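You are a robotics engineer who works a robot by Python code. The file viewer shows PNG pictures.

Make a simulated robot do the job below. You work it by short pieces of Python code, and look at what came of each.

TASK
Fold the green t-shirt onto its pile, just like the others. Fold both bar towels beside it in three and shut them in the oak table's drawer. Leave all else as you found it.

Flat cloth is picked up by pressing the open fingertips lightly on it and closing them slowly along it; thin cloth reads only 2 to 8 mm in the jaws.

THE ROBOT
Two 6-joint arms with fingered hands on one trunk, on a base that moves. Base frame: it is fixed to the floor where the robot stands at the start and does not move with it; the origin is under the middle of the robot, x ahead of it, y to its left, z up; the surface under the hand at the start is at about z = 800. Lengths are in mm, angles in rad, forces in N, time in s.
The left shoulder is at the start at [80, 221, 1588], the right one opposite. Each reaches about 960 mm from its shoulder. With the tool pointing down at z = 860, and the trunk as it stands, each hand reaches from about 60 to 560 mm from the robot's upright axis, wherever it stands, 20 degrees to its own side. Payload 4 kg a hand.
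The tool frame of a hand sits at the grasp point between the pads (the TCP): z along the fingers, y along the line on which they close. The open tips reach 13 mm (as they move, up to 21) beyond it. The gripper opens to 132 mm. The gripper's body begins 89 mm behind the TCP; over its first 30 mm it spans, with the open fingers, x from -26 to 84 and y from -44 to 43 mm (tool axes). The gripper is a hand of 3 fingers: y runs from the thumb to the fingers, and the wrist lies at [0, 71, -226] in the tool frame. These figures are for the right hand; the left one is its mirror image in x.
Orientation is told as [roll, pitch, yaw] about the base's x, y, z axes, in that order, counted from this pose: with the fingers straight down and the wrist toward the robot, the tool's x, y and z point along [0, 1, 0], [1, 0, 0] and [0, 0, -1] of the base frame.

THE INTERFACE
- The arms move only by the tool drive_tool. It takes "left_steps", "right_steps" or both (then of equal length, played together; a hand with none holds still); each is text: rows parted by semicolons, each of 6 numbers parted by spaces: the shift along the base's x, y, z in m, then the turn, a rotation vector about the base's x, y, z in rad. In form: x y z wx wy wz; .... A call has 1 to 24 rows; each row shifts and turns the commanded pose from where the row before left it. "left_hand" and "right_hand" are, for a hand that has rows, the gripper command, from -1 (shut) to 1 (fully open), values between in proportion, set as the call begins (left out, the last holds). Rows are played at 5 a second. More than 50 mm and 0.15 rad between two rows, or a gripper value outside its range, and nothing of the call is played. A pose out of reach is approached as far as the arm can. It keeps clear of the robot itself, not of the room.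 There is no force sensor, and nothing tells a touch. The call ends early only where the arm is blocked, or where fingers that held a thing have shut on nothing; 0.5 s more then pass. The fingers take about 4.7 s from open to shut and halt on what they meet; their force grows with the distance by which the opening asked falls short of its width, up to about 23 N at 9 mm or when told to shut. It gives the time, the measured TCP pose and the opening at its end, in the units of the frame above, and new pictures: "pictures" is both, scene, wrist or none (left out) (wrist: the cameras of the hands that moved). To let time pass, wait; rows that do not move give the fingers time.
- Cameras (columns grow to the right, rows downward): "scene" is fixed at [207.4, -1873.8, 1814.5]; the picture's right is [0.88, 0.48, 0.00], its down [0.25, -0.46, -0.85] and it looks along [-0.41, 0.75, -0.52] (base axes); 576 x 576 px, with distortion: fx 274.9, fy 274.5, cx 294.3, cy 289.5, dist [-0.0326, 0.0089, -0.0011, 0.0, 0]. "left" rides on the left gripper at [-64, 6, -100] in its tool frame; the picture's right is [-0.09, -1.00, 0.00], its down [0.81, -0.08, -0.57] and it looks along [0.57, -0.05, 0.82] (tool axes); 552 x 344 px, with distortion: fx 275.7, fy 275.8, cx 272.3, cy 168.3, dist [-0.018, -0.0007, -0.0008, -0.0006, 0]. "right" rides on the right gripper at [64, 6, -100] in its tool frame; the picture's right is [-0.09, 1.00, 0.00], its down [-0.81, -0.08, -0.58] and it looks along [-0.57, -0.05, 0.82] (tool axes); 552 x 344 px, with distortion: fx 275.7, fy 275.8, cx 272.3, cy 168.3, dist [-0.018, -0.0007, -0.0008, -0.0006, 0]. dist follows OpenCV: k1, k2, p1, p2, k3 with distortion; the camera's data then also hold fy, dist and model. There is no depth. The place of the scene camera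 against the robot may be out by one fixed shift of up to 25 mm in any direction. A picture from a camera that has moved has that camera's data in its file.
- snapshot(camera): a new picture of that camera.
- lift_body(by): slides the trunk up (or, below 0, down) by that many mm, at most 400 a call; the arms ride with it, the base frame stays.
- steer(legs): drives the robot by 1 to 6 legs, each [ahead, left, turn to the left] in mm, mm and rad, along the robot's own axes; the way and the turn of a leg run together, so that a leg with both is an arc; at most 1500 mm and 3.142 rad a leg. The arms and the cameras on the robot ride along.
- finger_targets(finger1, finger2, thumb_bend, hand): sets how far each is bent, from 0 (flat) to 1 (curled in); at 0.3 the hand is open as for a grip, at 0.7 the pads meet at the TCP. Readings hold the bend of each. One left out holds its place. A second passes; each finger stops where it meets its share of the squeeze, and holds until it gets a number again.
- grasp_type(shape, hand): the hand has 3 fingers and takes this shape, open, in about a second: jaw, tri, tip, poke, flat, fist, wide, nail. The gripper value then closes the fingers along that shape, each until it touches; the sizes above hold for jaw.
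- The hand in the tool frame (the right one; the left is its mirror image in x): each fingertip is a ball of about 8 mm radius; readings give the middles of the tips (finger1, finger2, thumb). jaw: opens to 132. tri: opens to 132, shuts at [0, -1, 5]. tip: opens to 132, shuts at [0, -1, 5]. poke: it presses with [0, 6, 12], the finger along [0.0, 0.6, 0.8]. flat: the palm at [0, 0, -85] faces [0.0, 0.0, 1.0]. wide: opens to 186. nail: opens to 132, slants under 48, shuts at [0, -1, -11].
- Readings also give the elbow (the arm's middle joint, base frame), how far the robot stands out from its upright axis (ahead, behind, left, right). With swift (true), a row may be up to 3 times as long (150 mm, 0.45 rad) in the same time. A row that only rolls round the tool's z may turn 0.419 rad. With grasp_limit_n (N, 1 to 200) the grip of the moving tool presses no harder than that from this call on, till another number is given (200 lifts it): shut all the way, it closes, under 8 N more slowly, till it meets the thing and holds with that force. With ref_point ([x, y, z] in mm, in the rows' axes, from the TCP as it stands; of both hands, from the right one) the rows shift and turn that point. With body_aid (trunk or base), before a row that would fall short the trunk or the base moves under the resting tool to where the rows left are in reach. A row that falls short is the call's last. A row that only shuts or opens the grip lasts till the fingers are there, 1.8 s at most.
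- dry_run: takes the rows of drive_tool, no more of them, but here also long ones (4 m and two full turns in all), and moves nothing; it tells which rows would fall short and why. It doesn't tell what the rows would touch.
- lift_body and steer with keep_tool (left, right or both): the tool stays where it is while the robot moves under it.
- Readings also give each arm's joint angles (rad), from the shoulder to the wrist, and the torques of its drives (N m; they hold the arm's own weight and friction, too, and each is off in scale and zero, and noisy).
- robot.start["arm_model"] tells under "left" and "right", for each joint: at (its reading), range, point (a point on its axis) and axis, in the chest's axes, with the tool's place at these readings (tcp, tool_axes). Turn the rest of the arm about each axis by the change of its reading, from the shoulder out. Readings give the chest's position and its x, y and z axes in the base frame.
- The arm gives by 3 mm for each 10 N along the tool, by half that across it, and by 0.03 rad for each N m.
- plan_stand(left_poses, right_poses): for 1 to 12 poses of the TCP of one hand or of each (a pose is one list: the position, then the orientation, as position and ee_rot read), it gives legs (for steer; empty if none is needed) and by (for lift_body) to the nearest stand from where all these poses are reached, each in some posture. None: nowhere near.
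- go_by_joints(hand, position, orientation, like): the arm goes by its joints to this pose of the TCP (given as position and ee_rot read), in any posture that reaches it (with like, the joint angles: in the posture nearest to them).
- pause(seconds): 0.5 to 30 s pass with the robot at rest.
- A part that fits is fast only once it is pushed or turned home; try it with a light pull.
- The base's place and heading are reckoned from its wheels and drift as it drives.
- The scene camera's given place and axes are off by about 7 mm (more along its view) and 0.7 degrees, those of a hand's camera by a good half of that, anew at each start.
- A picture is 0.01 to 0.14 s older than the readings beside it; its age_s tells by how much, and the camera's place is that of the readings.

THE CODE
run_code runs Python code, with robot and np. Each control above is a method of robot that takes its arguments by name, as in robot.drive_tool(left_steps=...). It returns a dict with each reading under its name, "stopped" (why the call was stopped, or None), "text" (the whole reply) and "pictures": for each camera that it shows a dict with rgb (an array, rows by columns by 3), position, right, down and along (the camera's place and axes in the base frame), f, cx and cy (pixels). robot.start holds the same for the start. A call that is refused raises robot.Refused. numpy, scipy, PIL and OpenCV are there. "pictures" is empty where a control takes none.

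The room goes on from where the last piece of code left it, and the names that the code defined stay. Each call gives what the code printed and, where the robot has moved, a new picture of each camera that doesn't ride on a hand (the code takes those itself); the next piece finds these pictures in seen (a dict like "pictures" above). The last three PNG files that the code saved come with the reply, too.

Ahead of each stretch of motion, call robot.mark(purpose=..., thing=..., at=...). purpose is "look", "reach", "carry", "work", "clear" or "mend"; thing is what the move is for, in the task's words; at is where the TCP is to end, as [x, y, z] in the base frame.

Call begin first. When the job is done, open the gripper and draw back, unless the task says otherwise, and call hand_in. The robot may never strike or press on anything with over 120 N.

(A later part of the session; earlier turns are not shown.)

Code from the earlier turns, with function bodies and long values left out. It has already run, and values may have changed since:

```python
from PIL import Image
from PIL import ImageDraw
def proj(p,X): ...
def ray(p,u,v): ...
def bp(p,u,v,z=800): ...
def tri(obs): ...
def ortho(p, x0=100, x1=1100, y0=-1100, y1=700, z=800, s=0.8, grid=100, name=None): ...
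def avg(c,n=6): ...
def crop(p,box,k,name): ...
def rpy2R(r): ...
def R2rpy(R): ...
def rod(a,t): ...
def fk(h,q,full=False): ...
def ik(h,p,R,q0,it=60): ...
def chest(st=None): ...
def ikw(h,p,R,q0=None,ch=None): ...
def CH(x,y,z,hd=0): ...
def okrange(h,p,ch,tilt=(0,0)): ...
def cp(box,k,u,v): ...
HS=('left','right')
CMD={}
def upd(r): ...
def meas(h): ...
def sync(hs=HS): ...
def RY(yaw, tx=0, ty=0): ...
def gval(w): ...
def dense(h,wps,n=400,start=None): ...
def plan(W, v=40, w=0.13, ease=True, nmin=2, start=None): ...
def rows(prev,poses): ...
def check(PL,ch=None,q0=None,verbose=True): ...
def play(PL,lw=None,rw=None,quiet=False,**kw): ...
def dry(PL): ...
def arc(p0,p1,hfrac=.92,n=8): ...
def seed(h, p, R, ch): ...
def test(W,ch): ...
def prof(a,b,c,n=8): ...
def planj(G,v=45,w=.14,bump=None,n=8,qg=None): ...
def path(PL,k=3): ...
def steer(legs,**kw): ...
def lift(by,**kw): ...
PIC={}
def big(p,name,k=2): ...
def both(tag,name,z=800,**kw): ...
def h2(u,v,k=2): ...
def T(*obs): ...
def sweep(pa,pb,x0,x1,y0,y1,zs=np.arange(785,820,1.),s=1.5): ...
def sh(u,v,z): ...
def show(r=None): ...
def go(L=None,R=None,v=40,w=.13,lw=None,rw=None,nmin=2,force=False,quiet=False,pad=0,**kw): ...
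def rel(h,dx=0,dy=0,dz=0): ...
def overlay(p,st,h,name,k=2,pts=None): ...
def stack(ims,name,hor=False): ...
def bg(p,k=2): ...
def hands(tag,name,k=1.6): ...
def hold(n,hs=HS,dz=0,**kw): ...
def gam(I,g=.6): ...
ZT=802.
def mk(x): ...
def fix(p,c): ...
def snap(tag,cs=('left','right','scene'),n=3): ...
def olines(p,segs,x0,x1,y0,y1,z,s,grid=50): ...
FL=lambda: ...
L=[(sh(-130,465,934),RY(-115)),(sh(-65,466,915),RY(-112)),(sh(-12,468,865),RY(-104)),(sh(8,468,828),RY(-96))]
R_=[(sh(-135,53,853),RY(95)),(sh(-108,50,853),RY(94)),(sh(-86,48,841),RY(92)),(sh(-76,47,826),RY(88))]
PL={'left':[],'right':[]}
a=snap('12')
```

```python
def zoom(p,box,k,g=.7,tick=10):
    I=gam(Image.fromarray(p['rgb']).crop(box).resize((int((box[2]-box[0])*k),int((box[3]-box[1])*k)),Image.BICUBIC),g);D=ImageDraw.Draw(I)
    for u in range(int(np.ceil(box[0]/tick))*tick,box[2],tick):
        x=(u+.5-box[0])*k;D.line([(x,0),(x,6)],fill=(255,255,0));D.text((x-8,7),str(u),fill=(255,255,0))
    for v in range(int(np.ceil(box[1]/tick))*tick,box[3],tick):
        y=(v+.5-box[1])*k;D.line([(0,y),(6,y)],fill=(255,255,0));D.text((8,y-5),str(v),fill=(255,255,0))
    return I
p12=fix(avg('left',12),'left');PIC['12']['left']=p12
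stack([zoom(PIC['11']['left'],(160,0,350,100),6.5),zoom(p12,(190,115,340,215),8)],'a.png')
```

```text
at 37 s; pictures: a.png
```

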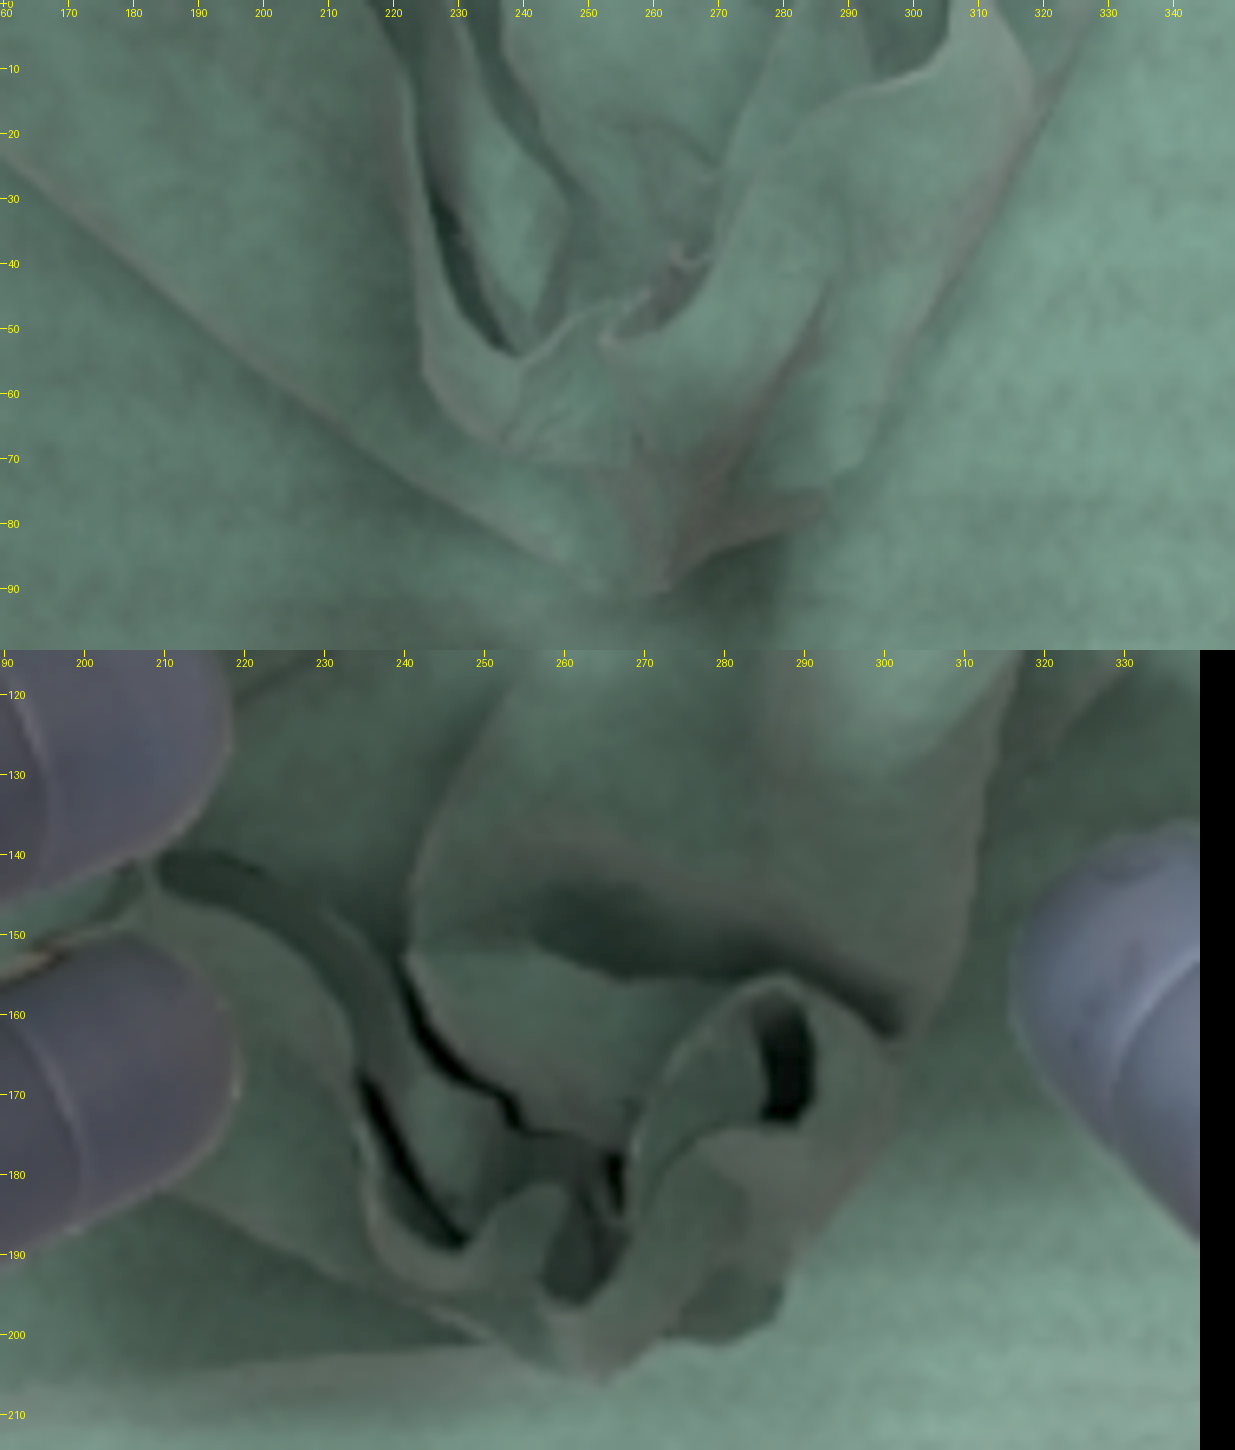

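```python
def T(*obs):
    X,e=tri([(PIC[t][c],u,v) for t,c,u,v in obs]);return X,e
print(T(('11','left',302,10),('12','left',289,173)))
print(T(('11','left',238,54),('12','left',247,189)))
print(T(('11','left',253,52),('12','left',260,196)))
print(T(('11','left',261,91),('12','left',264,206)))
for z in (810,815,820): print(bp(PIC['12']['left'],287,157,z),bp(PIC['12']['left'],270,175,z),bp(PIC['12']['left'],302,168,z))
```

```text
(array([568.52, -84.12, 839.43]), [array([0.1, 0. ]), array([-0.1,  0. ])])
(array([ 595.45, -123.89,  823.24]), [array([1.1, 0.1]), array([-0.8,  0.1])])
(array([ 591.05, -111.74,  839.2 ]), [array([2.7, 0.2]), array([-1.9,  0.1])])
(array([ 623.01, -110.31,  817.71]), [array([-0.1, -0. ]), array([0.1, 0. ])])
[572.18 -84.56 810.  ] [ 591.07 -101.63  810.  ] [585.48 -71.31 810.  ]
[568.92 -84.61 815.  ] [ 587.37 -101.28  815.  ] [581.91 -71.68 815.  ]
[565.67 -84.67 820.  ] [ 583.66 -100.92  820.  ] [578.33 -72.05 820.  ]
at 37 s; pictures: none, as the robot has not moved
```

```python
robot.mark(purpose='mend',thing='green t-shirt',at=[560,-84,833])
go([((548,-86,880),RY(-100)),((560,-84,833),RY(-100))],None,v=25,lw=38)
a=snap('13',['left']);big(a['left'],'a.png',2)
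```

```text
left [559.1 -84.6 833.2] err [-0.9 -0.6  0.2] rot 0.002 w 38.8 tipz [820.1 820.2 821.4] tq [0.19, 10.23, -0.21, 8.49, -0.78, -0.17, 0.04]
  right [ 512.5 -563.9  920.4] err [-0.6   0.16  0.4 ] rot 0.006 w 42.8 tipz [905.7 908.  908.1] tq [0.75, 11.84, -0.3, 7.2, -0.49, -0.07, 0.14]
  t 38.9 stopped None base [0.6, -313.8, 0.003] chest [4.3, -309.3, 1487.8]
at 39 s; pictures: scene, a.png
```

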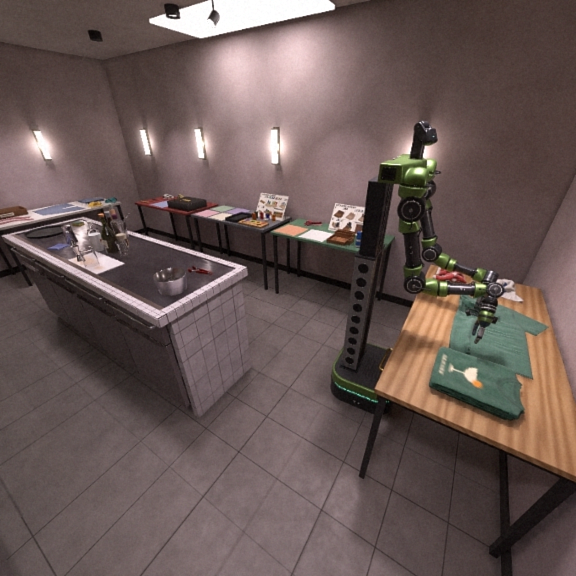

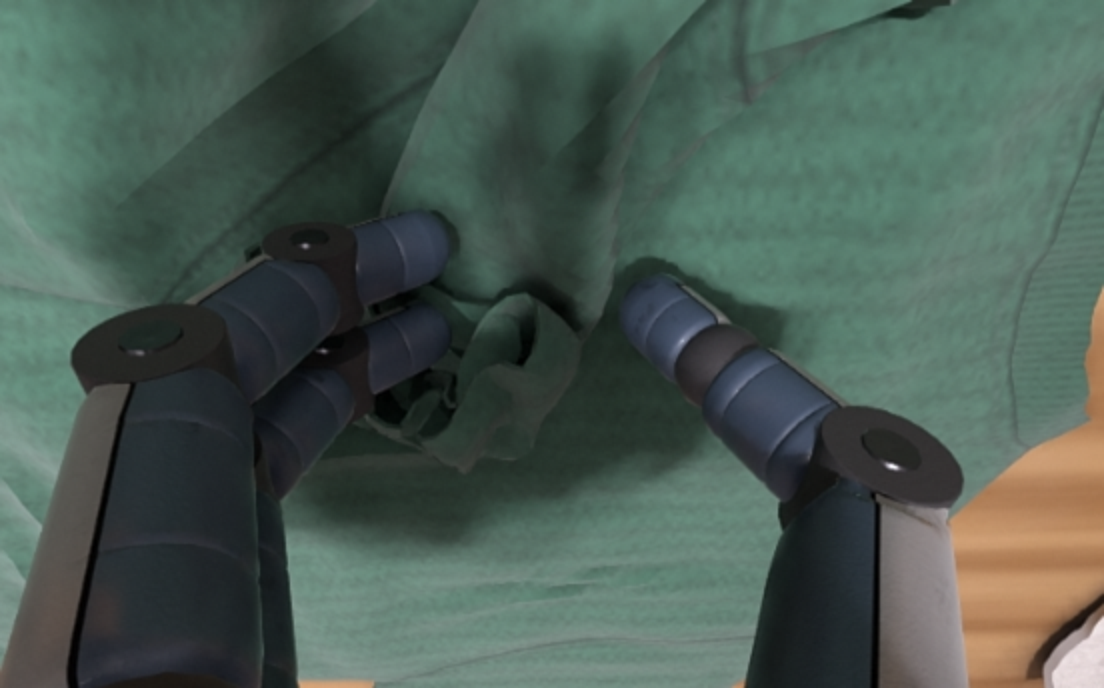

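```python
play({'left':[(np.array([567,-85,832.]),CMD['left'][1])]*9},lw=0)
snap('14',['left'])
L=[(sh(-5,515,900),RY(-108)),(sh(-70,535,1010),RY(-125,8)),(sh(-150,545,1080),RY(-135,15))]
PL=plan({'left':L},v=35);ok,_=check(PL)
if ok:
    play(PL);a=snap('15');stack([bg(PIC['14']['left']),bg(a['left'])],'a.png');crop(a['scene'],(400,230,576,400),7,'c.png');big(a['right'],'b.png')
```

```text
left [565.9 -85.  832.4] err [-1.1  0.   0.4] rot 0.002 w 0.0 tipz [817.7 817.4 819.1] tq [1.05, 10.61, -0.31, 8.39, -0.81, -0.31, 0.05]
  right [ 512.6 -563.9  920.4] err [-0.5   0.16  0.4 ] rot 0.006 w 42.8 tipz [905.7 908.  908.1] tq [0.68, 11.75, 0.07, 6.92, -0.5, -0.03, 0.14]
  t 41.5 stopped None base [0.6, -313.8, 0.003] chest [4.3, -309.3, 1487.8]
  left rows 11 worst 0.0mm 0.000rad @3 maxstep 0.17 margin 0.07 (3, 10) q [-0.03 -0.31  0.    2.5  -0.5  -1.41 -2.39]
  left [ 407.7  -41.5 1080.8] err [-0.22 -0.06  0.8 ] rot 0.002 w 0.0 tipz [1067.9 1066.9 1070.2] tq [1.1, 2.84, -0.28, 8.88, -0.51, 0.69, 0.08]
  right [ 512.7 -563.8  920.3] err [-0.4   0.26  0.3 ] rot 0.006 w 42.8 tipz [905.6 907.9 908. ] tq [0.25, 12.08, -0.23, 6.95, -0.5, -0.02, 0.15]
  t 44.7 stopped None base [0.6, -313.8, 0.003] chest [3.0, -309.1, 1487.8]
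at 45 s; pictures: scene, a.png, c.png, b.png
```

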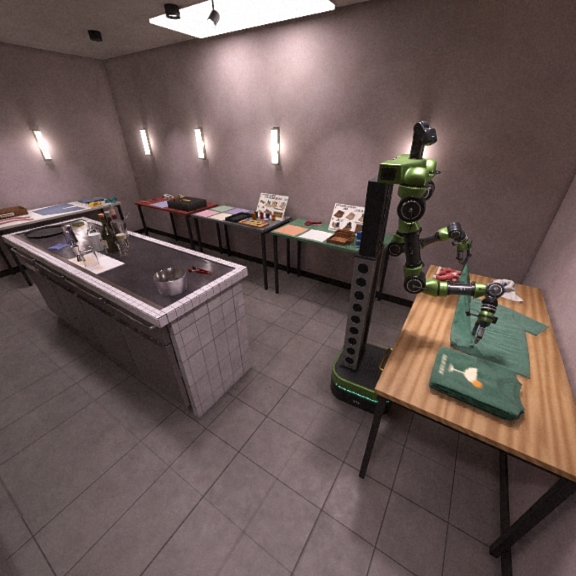

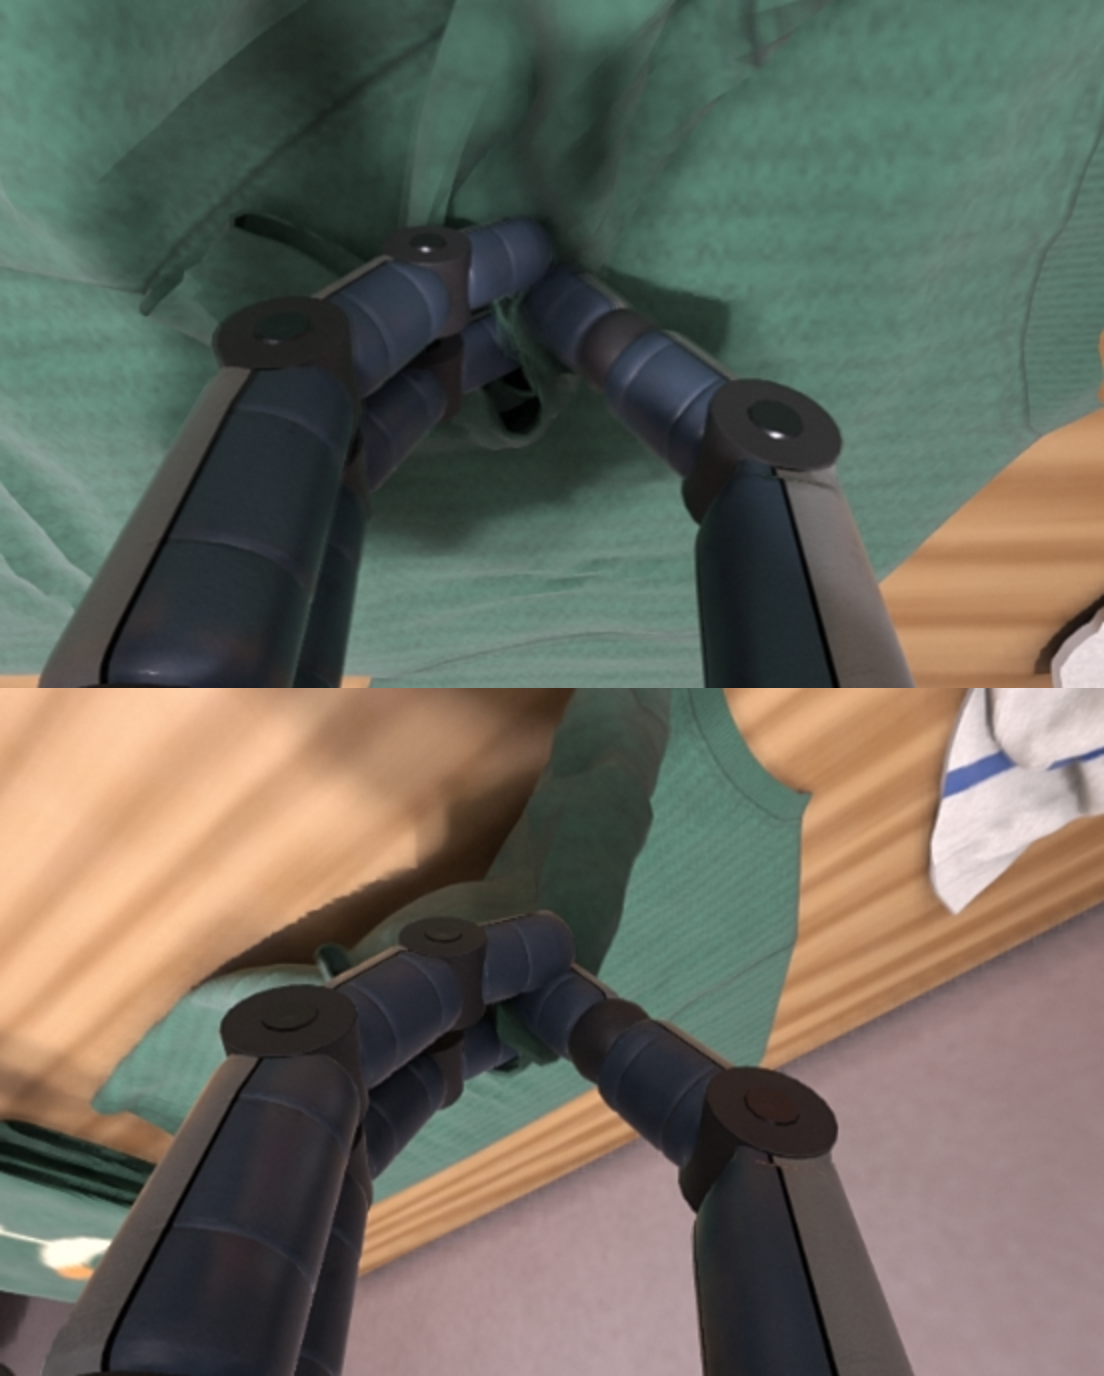

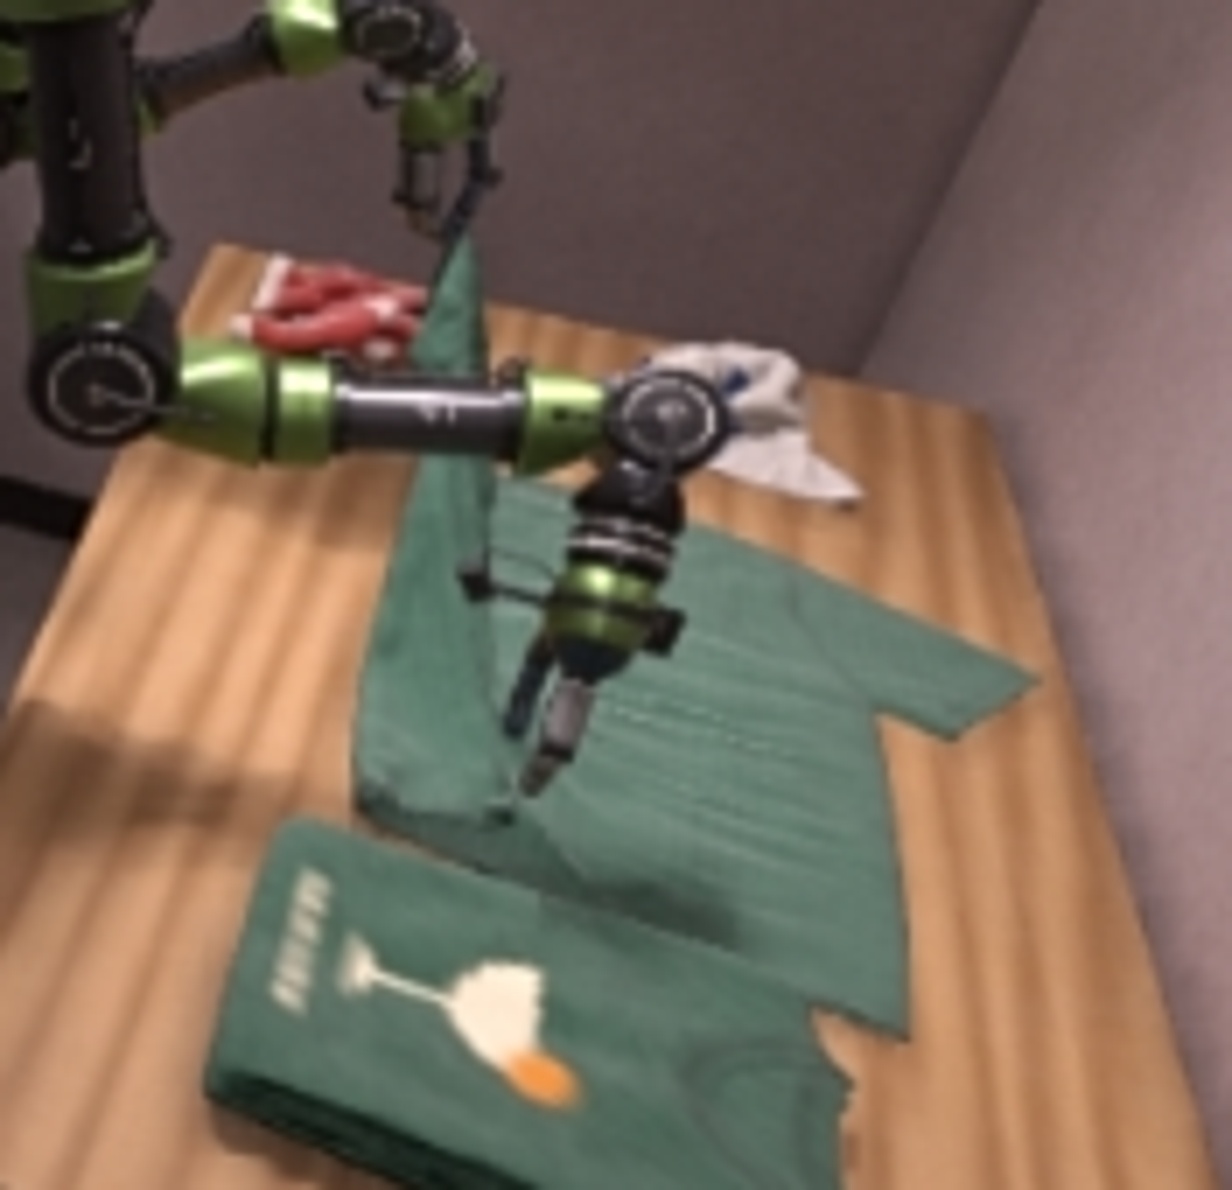

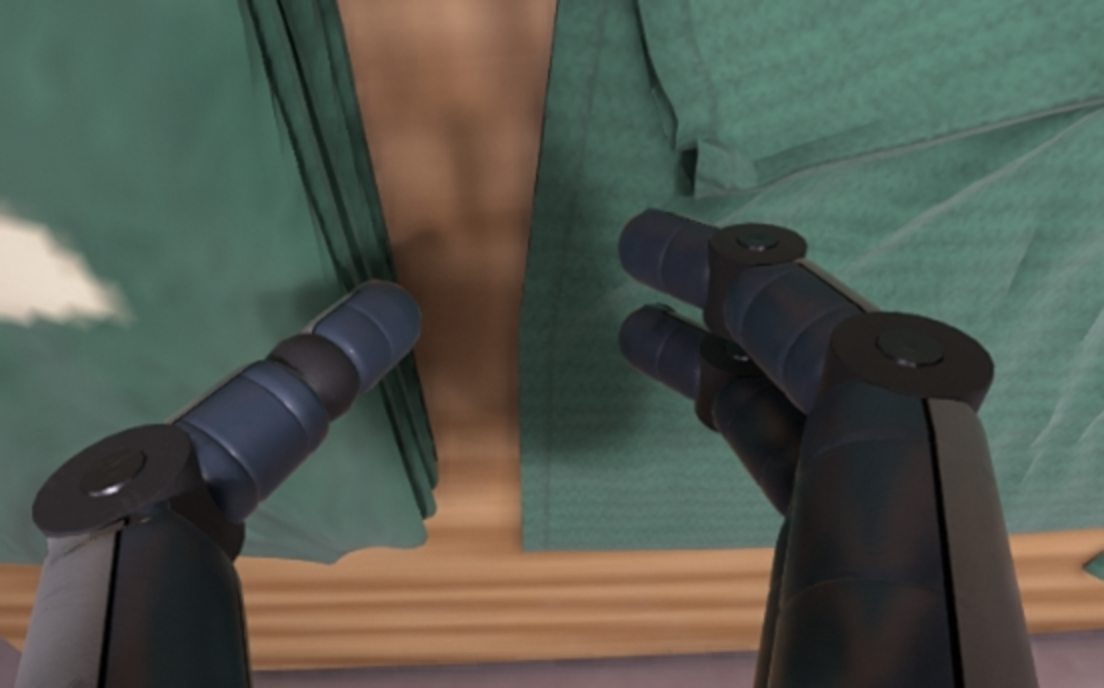

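```python
olines(PIC['15']['scene'],FL(),250,1000,-750,200,ZT,1.2).save('a.png')
stack([olines(PIC['15'][h],FL(),300,950,-700,150,804,1.1) for h in HS],'b.png')
```

```text
at 45 s; pictures: a.png, b.png
```

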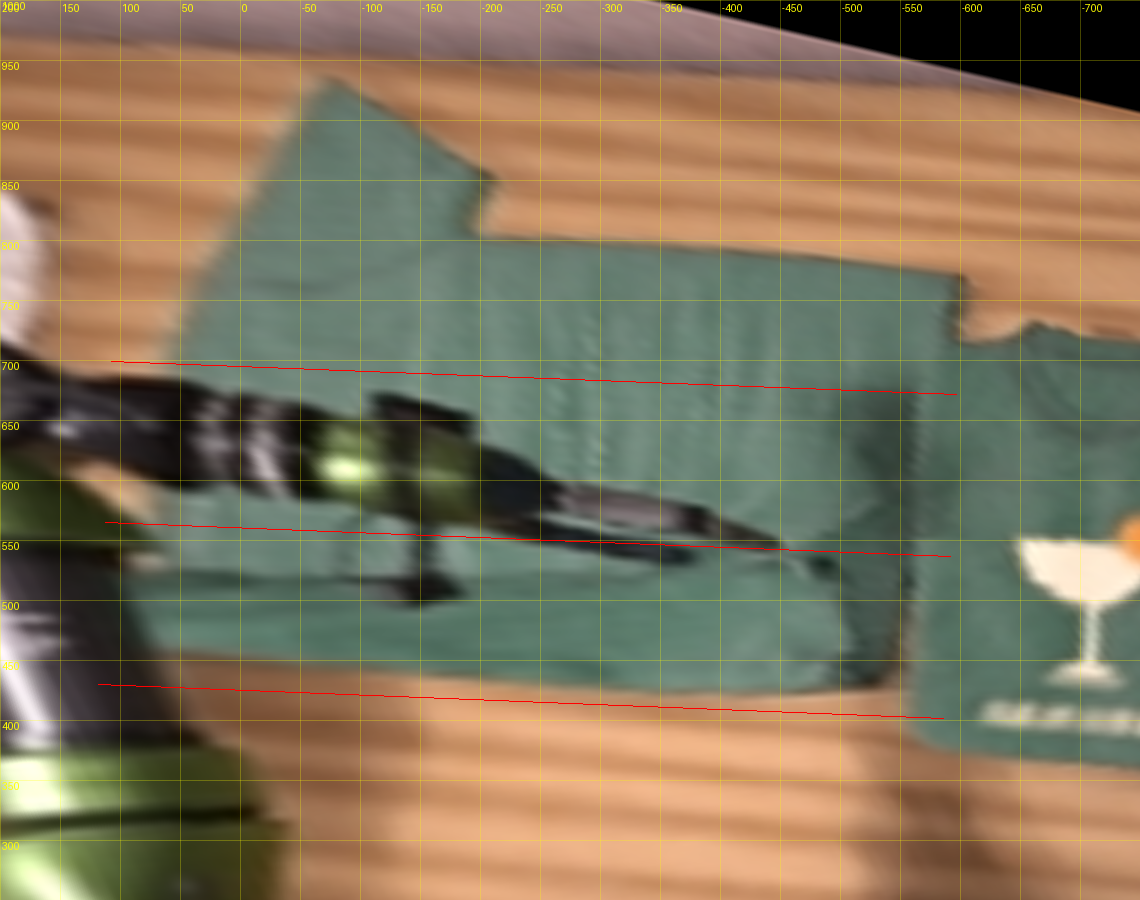

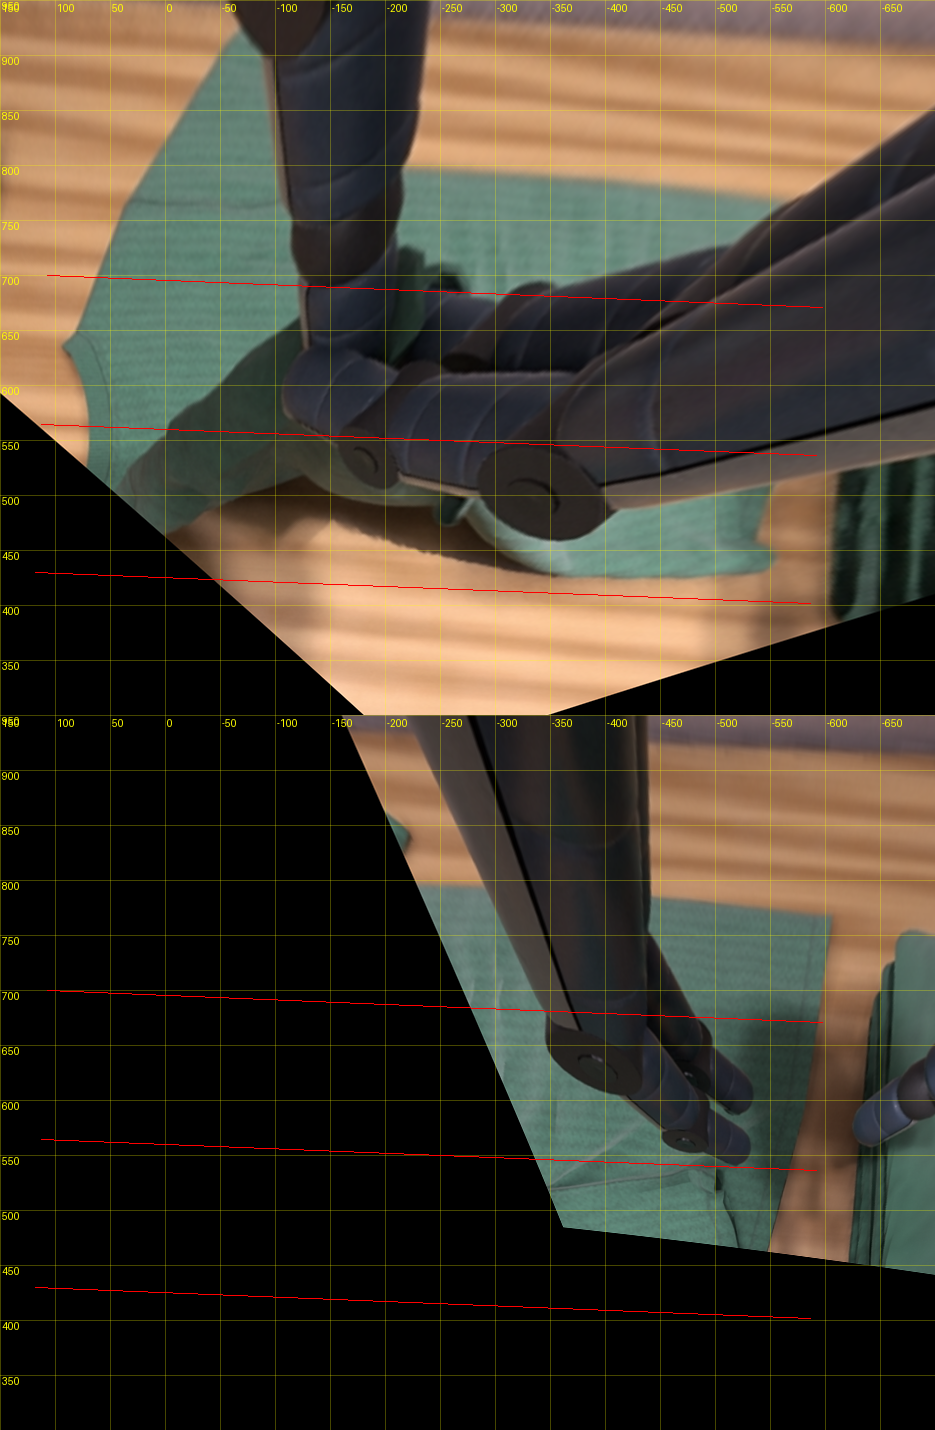

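```python
robot.mark(purpose='mend',thing='green t-shirt',at=list(sh(-285,505,950)))
L=[(sh(-225,525,1030),RY(-125,5)),(sh(-290,508,950),RY(-105,-3))]
PL=plan({'left':L},v=30);ok,_=check(PL)
if ok:
    play(PL);a=snap('16');big(a['left'],'a.png');crop(a['scene'],(400,230,576,400),7,'c.png')
    olines(a['left'],FL(),250,800,-600,200,804,1.5).save('b.png')
```

```text
left rows 9 worst 0.0mm 0.000rad @5 maxstep 0.12 margin 0.06 (3, 1) q [-0.3  -0.52  0.    2.29 -0.7  -1.79 -1.71]
  left [266.  -72.5 950.1] err [-0.55  0.31  0.1 ] rot 0.006 w 0.0 tipz [939.6 934.4 938.6] tq [0.91, 0.25, -0.11, 8.88, -0.84, -0.28, 0.07]
  right [ 512.6 -563.7  920.4] err [-0.5   0.36  0.4 ] rot 0.006 w 42.8 tipz [905.7 908.  908.1] tq [0.82, 11.63, 0.14, 6.94, -0.52, -0.05, 0.12]
  t 47.6 stopped None base [0.6, -313.8, 0.003] chest [2.6, -309.0, 1487.8]
at 48 s; pictures: scene, a.png, c.png, b.png
```

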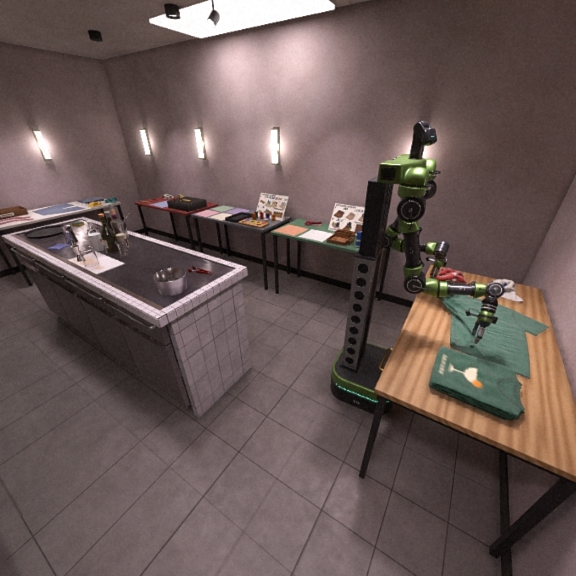

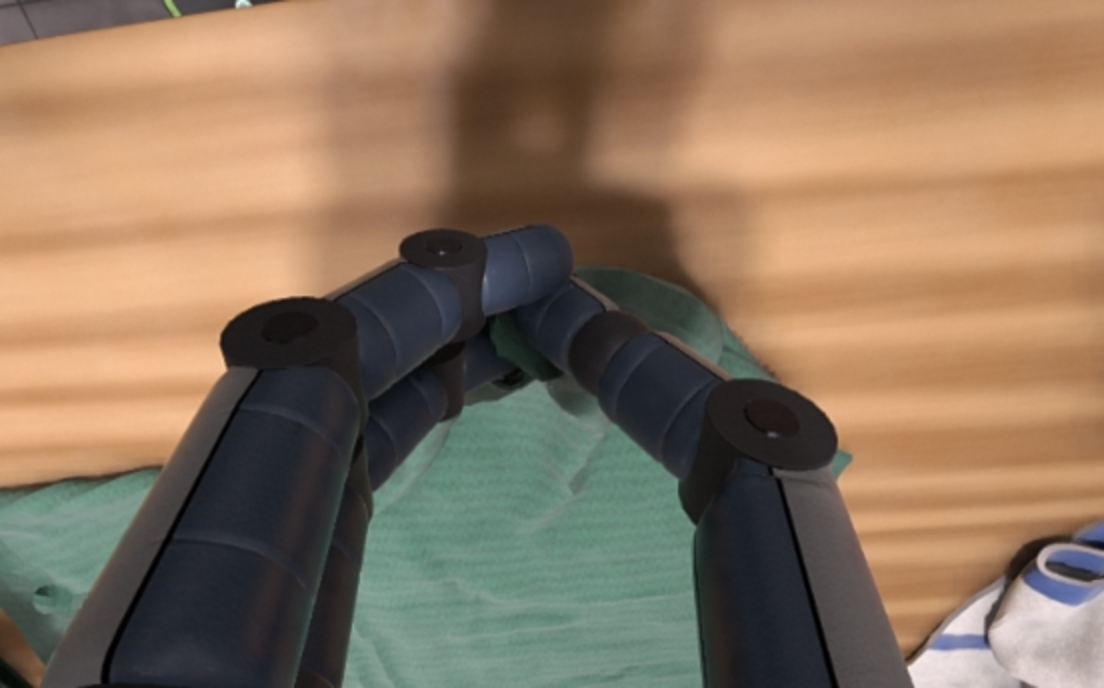

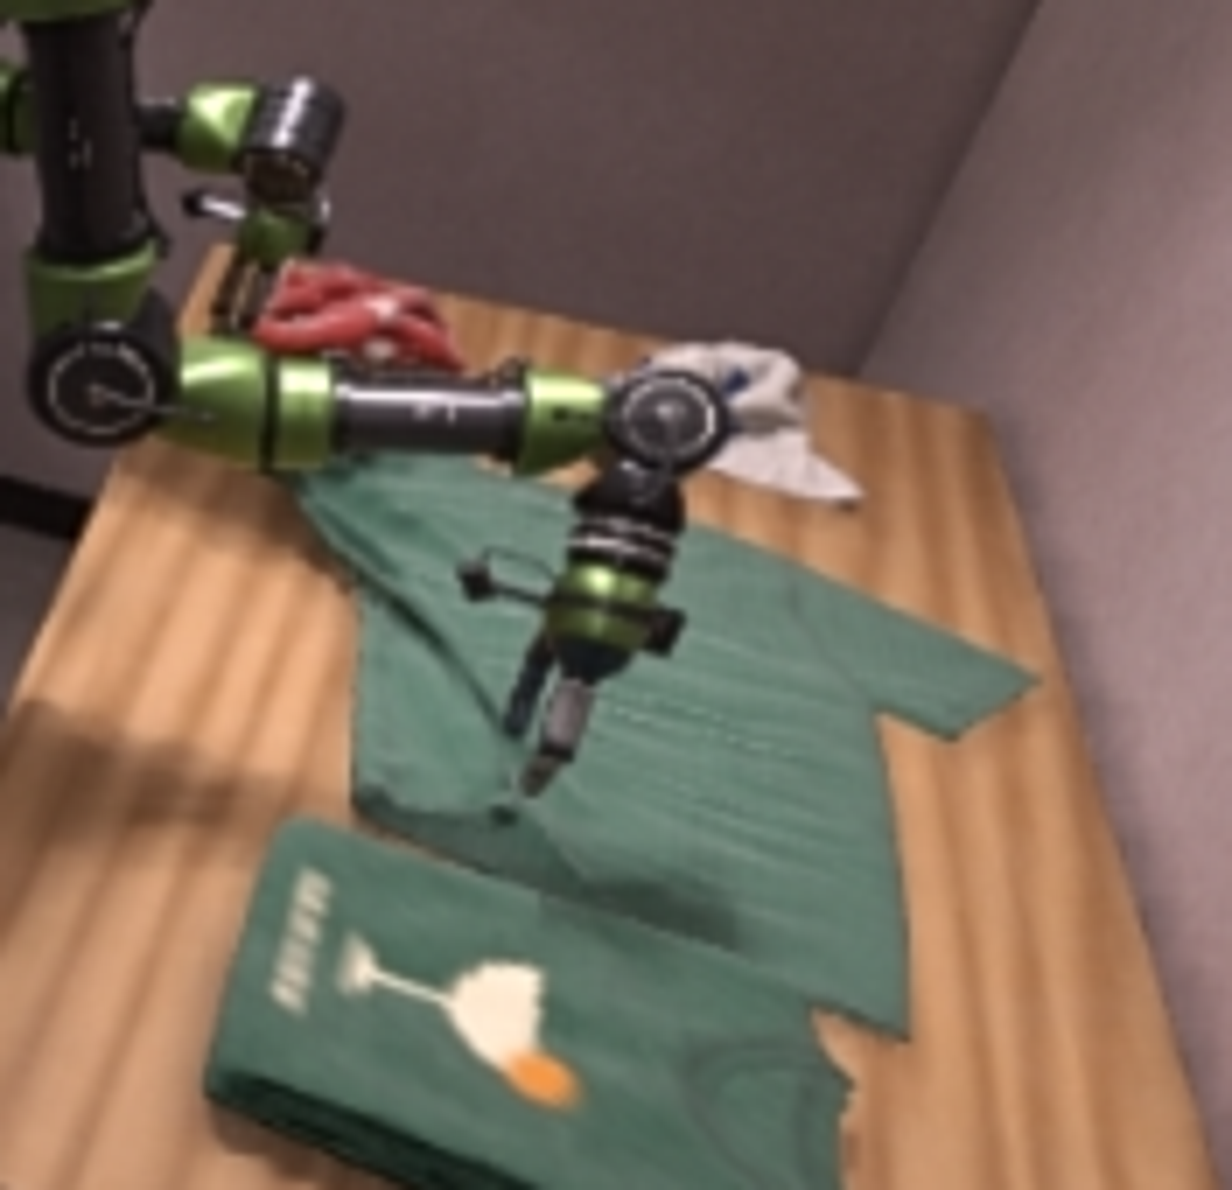

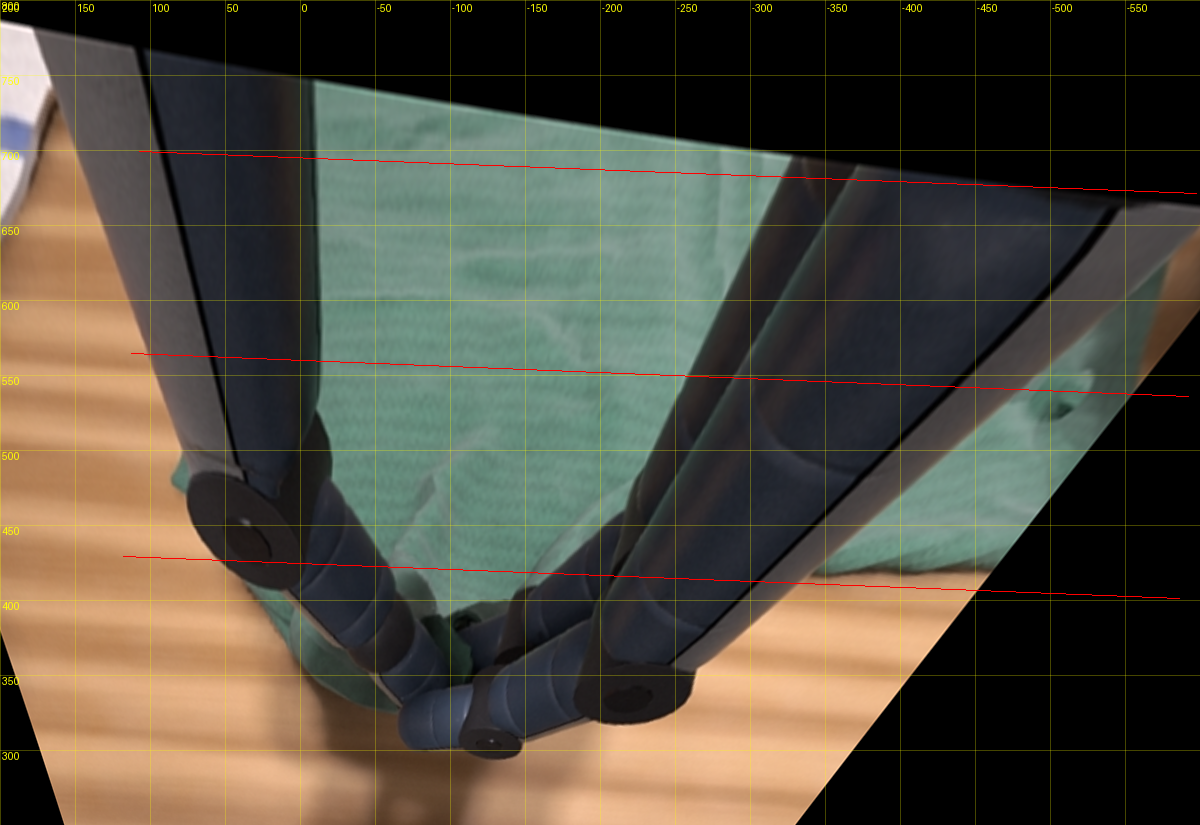

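```python
L=[(sh(-225,510,988),RY(-115,0)),(sh(-135,508,1005),RY(-122,2)),(sh(-45,506,978),RY(-118,0)),(sh(25,503,905),RY(-108)),(sh(52,502,838),RY(-98))]
r0=CMD['right'][0];r1=sh(-80,88,835)
R_=[(r0+(r1-r0)*np.array([f,f,g]),RY(88)) for f,g in [(.25,.05),(.55,.2),(.8,.45),(.95,.75),(1,1)]]
go(L,R_,v=32)
a=snap('17');hands('17','a.png');crop(a['scene'],(400,260,576,400),7,'c.png')
olines(a['scene'],FL(),250,1000,-750,200,ZT,1.2).save('b.png')
```

```text
left [607.4 -92.4 838.2] err [-0.64  0.08  0.2 ] rot 0.008 w 0.0 tipz [827.1 823.  826.8] tq [0.13, 12.67, -0.31, 8.33, -0.85, -0.21, 0.09]
  right [ 459.2 -501.   835.6] err [-0.38 -0.13  0.6 ] rot 0.006 w 42.8 tipz [820.9 823.2 823.3] tq [1.02, 9.73, -0.08, 6.46, -0.45, -0.07, 0.09]
  t 51.6 stopped None base [0.6, -313.8, 0.003] chest [4.4, -309.2, 1487.8]
at 52 s; pictures: scene, a.png, c.png, b.png
```

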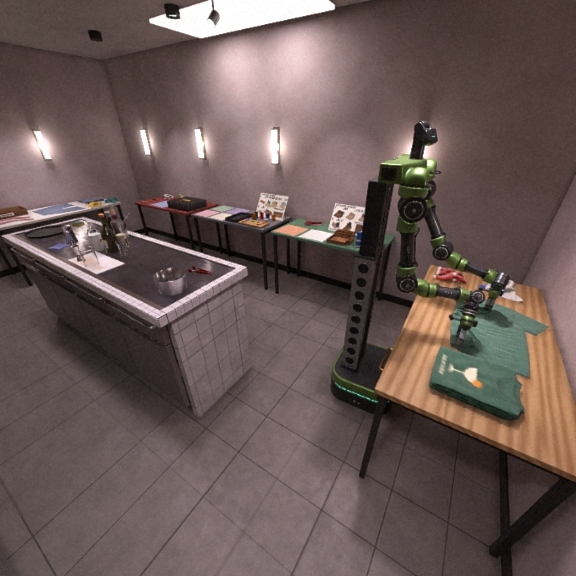

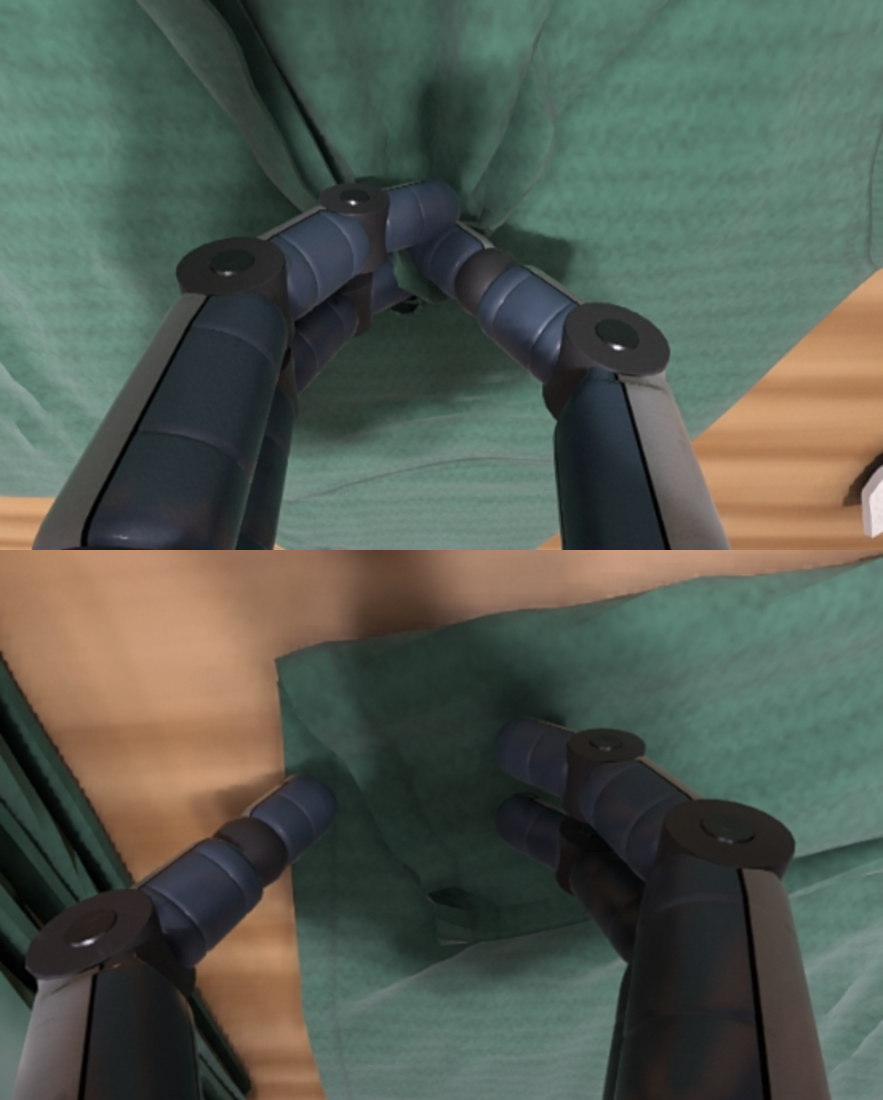

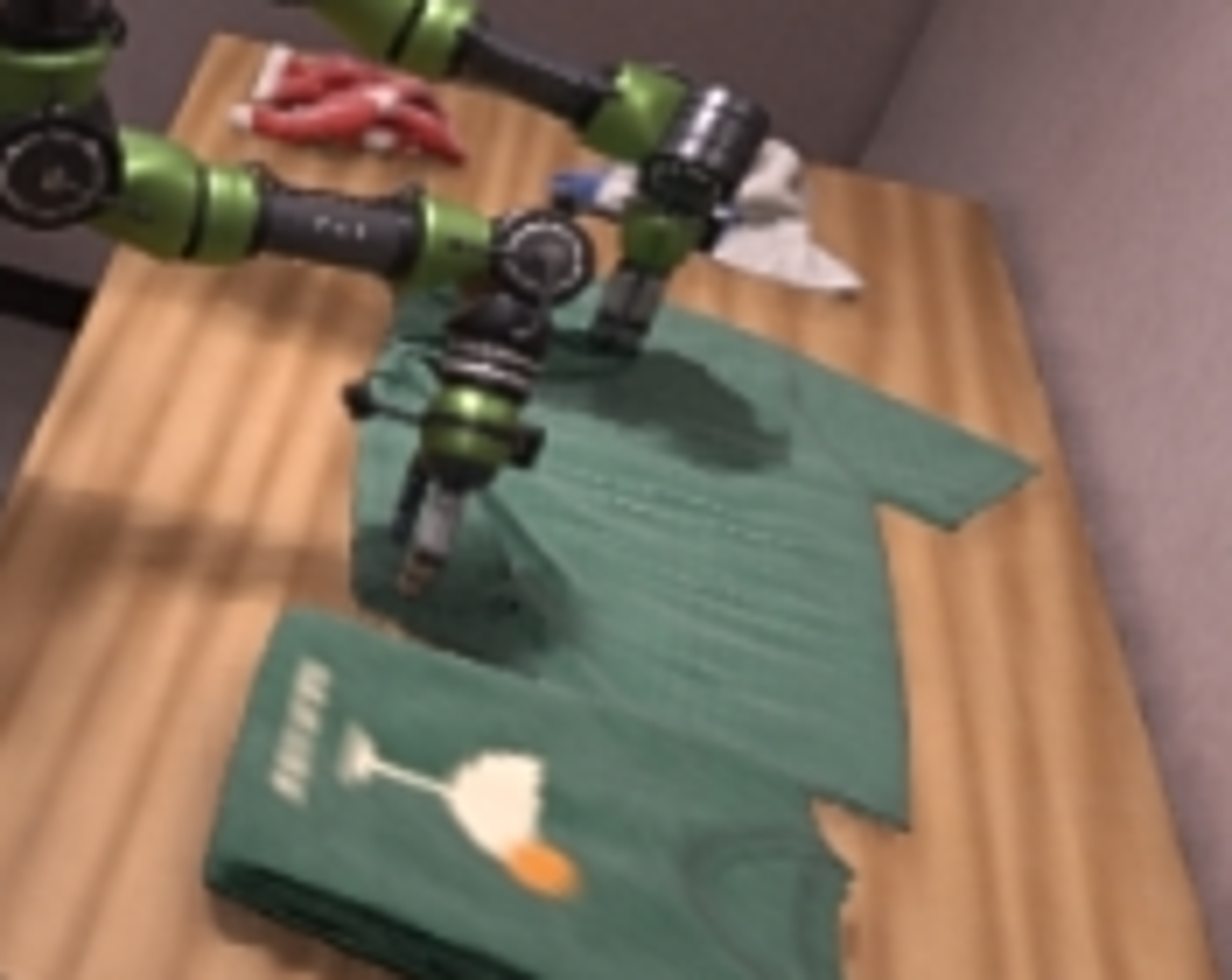

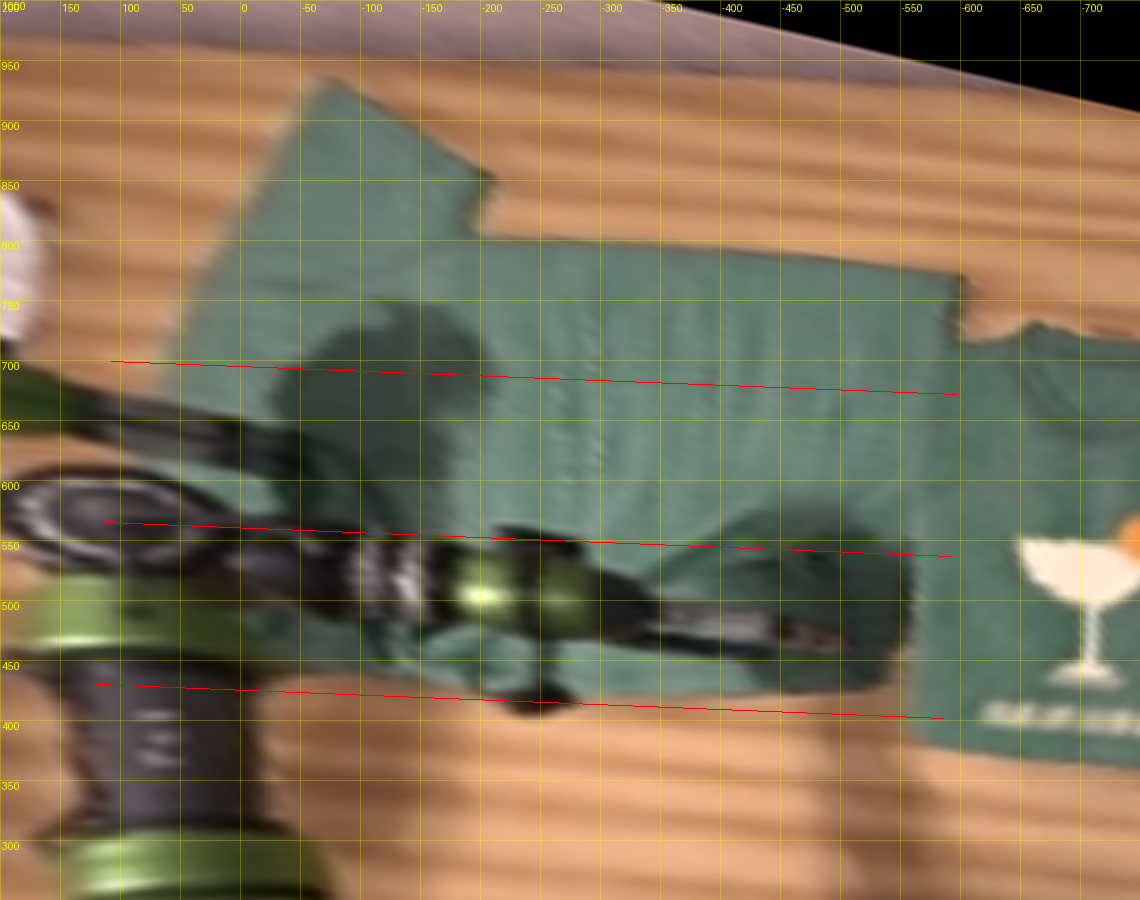

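```python
go([(sh(55,502,832),None),(sh(56,502,830),None)],[(sh(-78,93,824),None),(sh(-78,93,816),None)],v=8,pad=1)
go(None,(sh(-90,50,816),None),v=8)
go(None,(sh(-90,50,900),None),v=30)
a=snap('18');hands('18','a.png');crop(a['scene'],(400,260,576,400),7,'c.png')
olines(a['right'],FL(),350,850,-700,-100,804,2).save('b.png')
```

```text
left [611.  -92.6 830.1] err [-1.04  0.04  0.1 ] rot 0.009 w 0.0 tipz [819.  814.9 818.7] tq [0.99, 12.97, -0.44, 8.3, -0.75, -0.18, 0.09]
  right [ 461.2 -496.2  818.1] err [-0.58 -0.25  2.1 ] rot 0.003 w 43.0 tipz [804.6 805.7 805.7] tq [1.14, 8.95, -0.06, 5.62, -0.33, 0.03, 0.2]
  t 52.7 stopped None base [0.6, -313.8, 0.003] chest [3.6, -309.0, 1487.9]
  left [611.3 -92.5 830.1] err [-0.74  0.14  0.1 ] rot 0.008 w 0.0 tipz [819.  814.9 818.7] tq [0.95, 13.19, -0.18, 8.06, -0.78, -0.29, 0.1]
  right [ 448.  -537.9  817.9] err [-0.07  0.54  1.9 ] rot 0.006 w 43.2 tipz [804.5 805.6 805.4] tq [1.41, 6.28, 0.15, 5.6, -0.75, -0.27, 0.05]
  t 54.8 stopped None base [0.6, -313.8, 0.003] chest [3.9, -308.9, 1487.8]
  left [611.4 -92.7 830. ] err [-0.64 -0.06  0.  ] rot 0.008 w 0.0 tipz [818.9 814.8 818.6] tq [0.68, 12.5, -0.01, 8.97, -0.71, -0.33, 0.05]
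  right [ 447.4 -539.2  900.5] err [-0.67 -0.76  0.5 ] rot 0.004 w 43.2 tipz [886.9 888.1 888.2] tq [0.95, 9.18, 0.04, 6.71, -0.52, -0.12, 0.09]
  t 56.2 stopped None base [0.6, -313.8, 0.003] chest [4.2, -309.4, 1487.7]
at 56 s; pictures: scene, a.png, c.png, b.png
```

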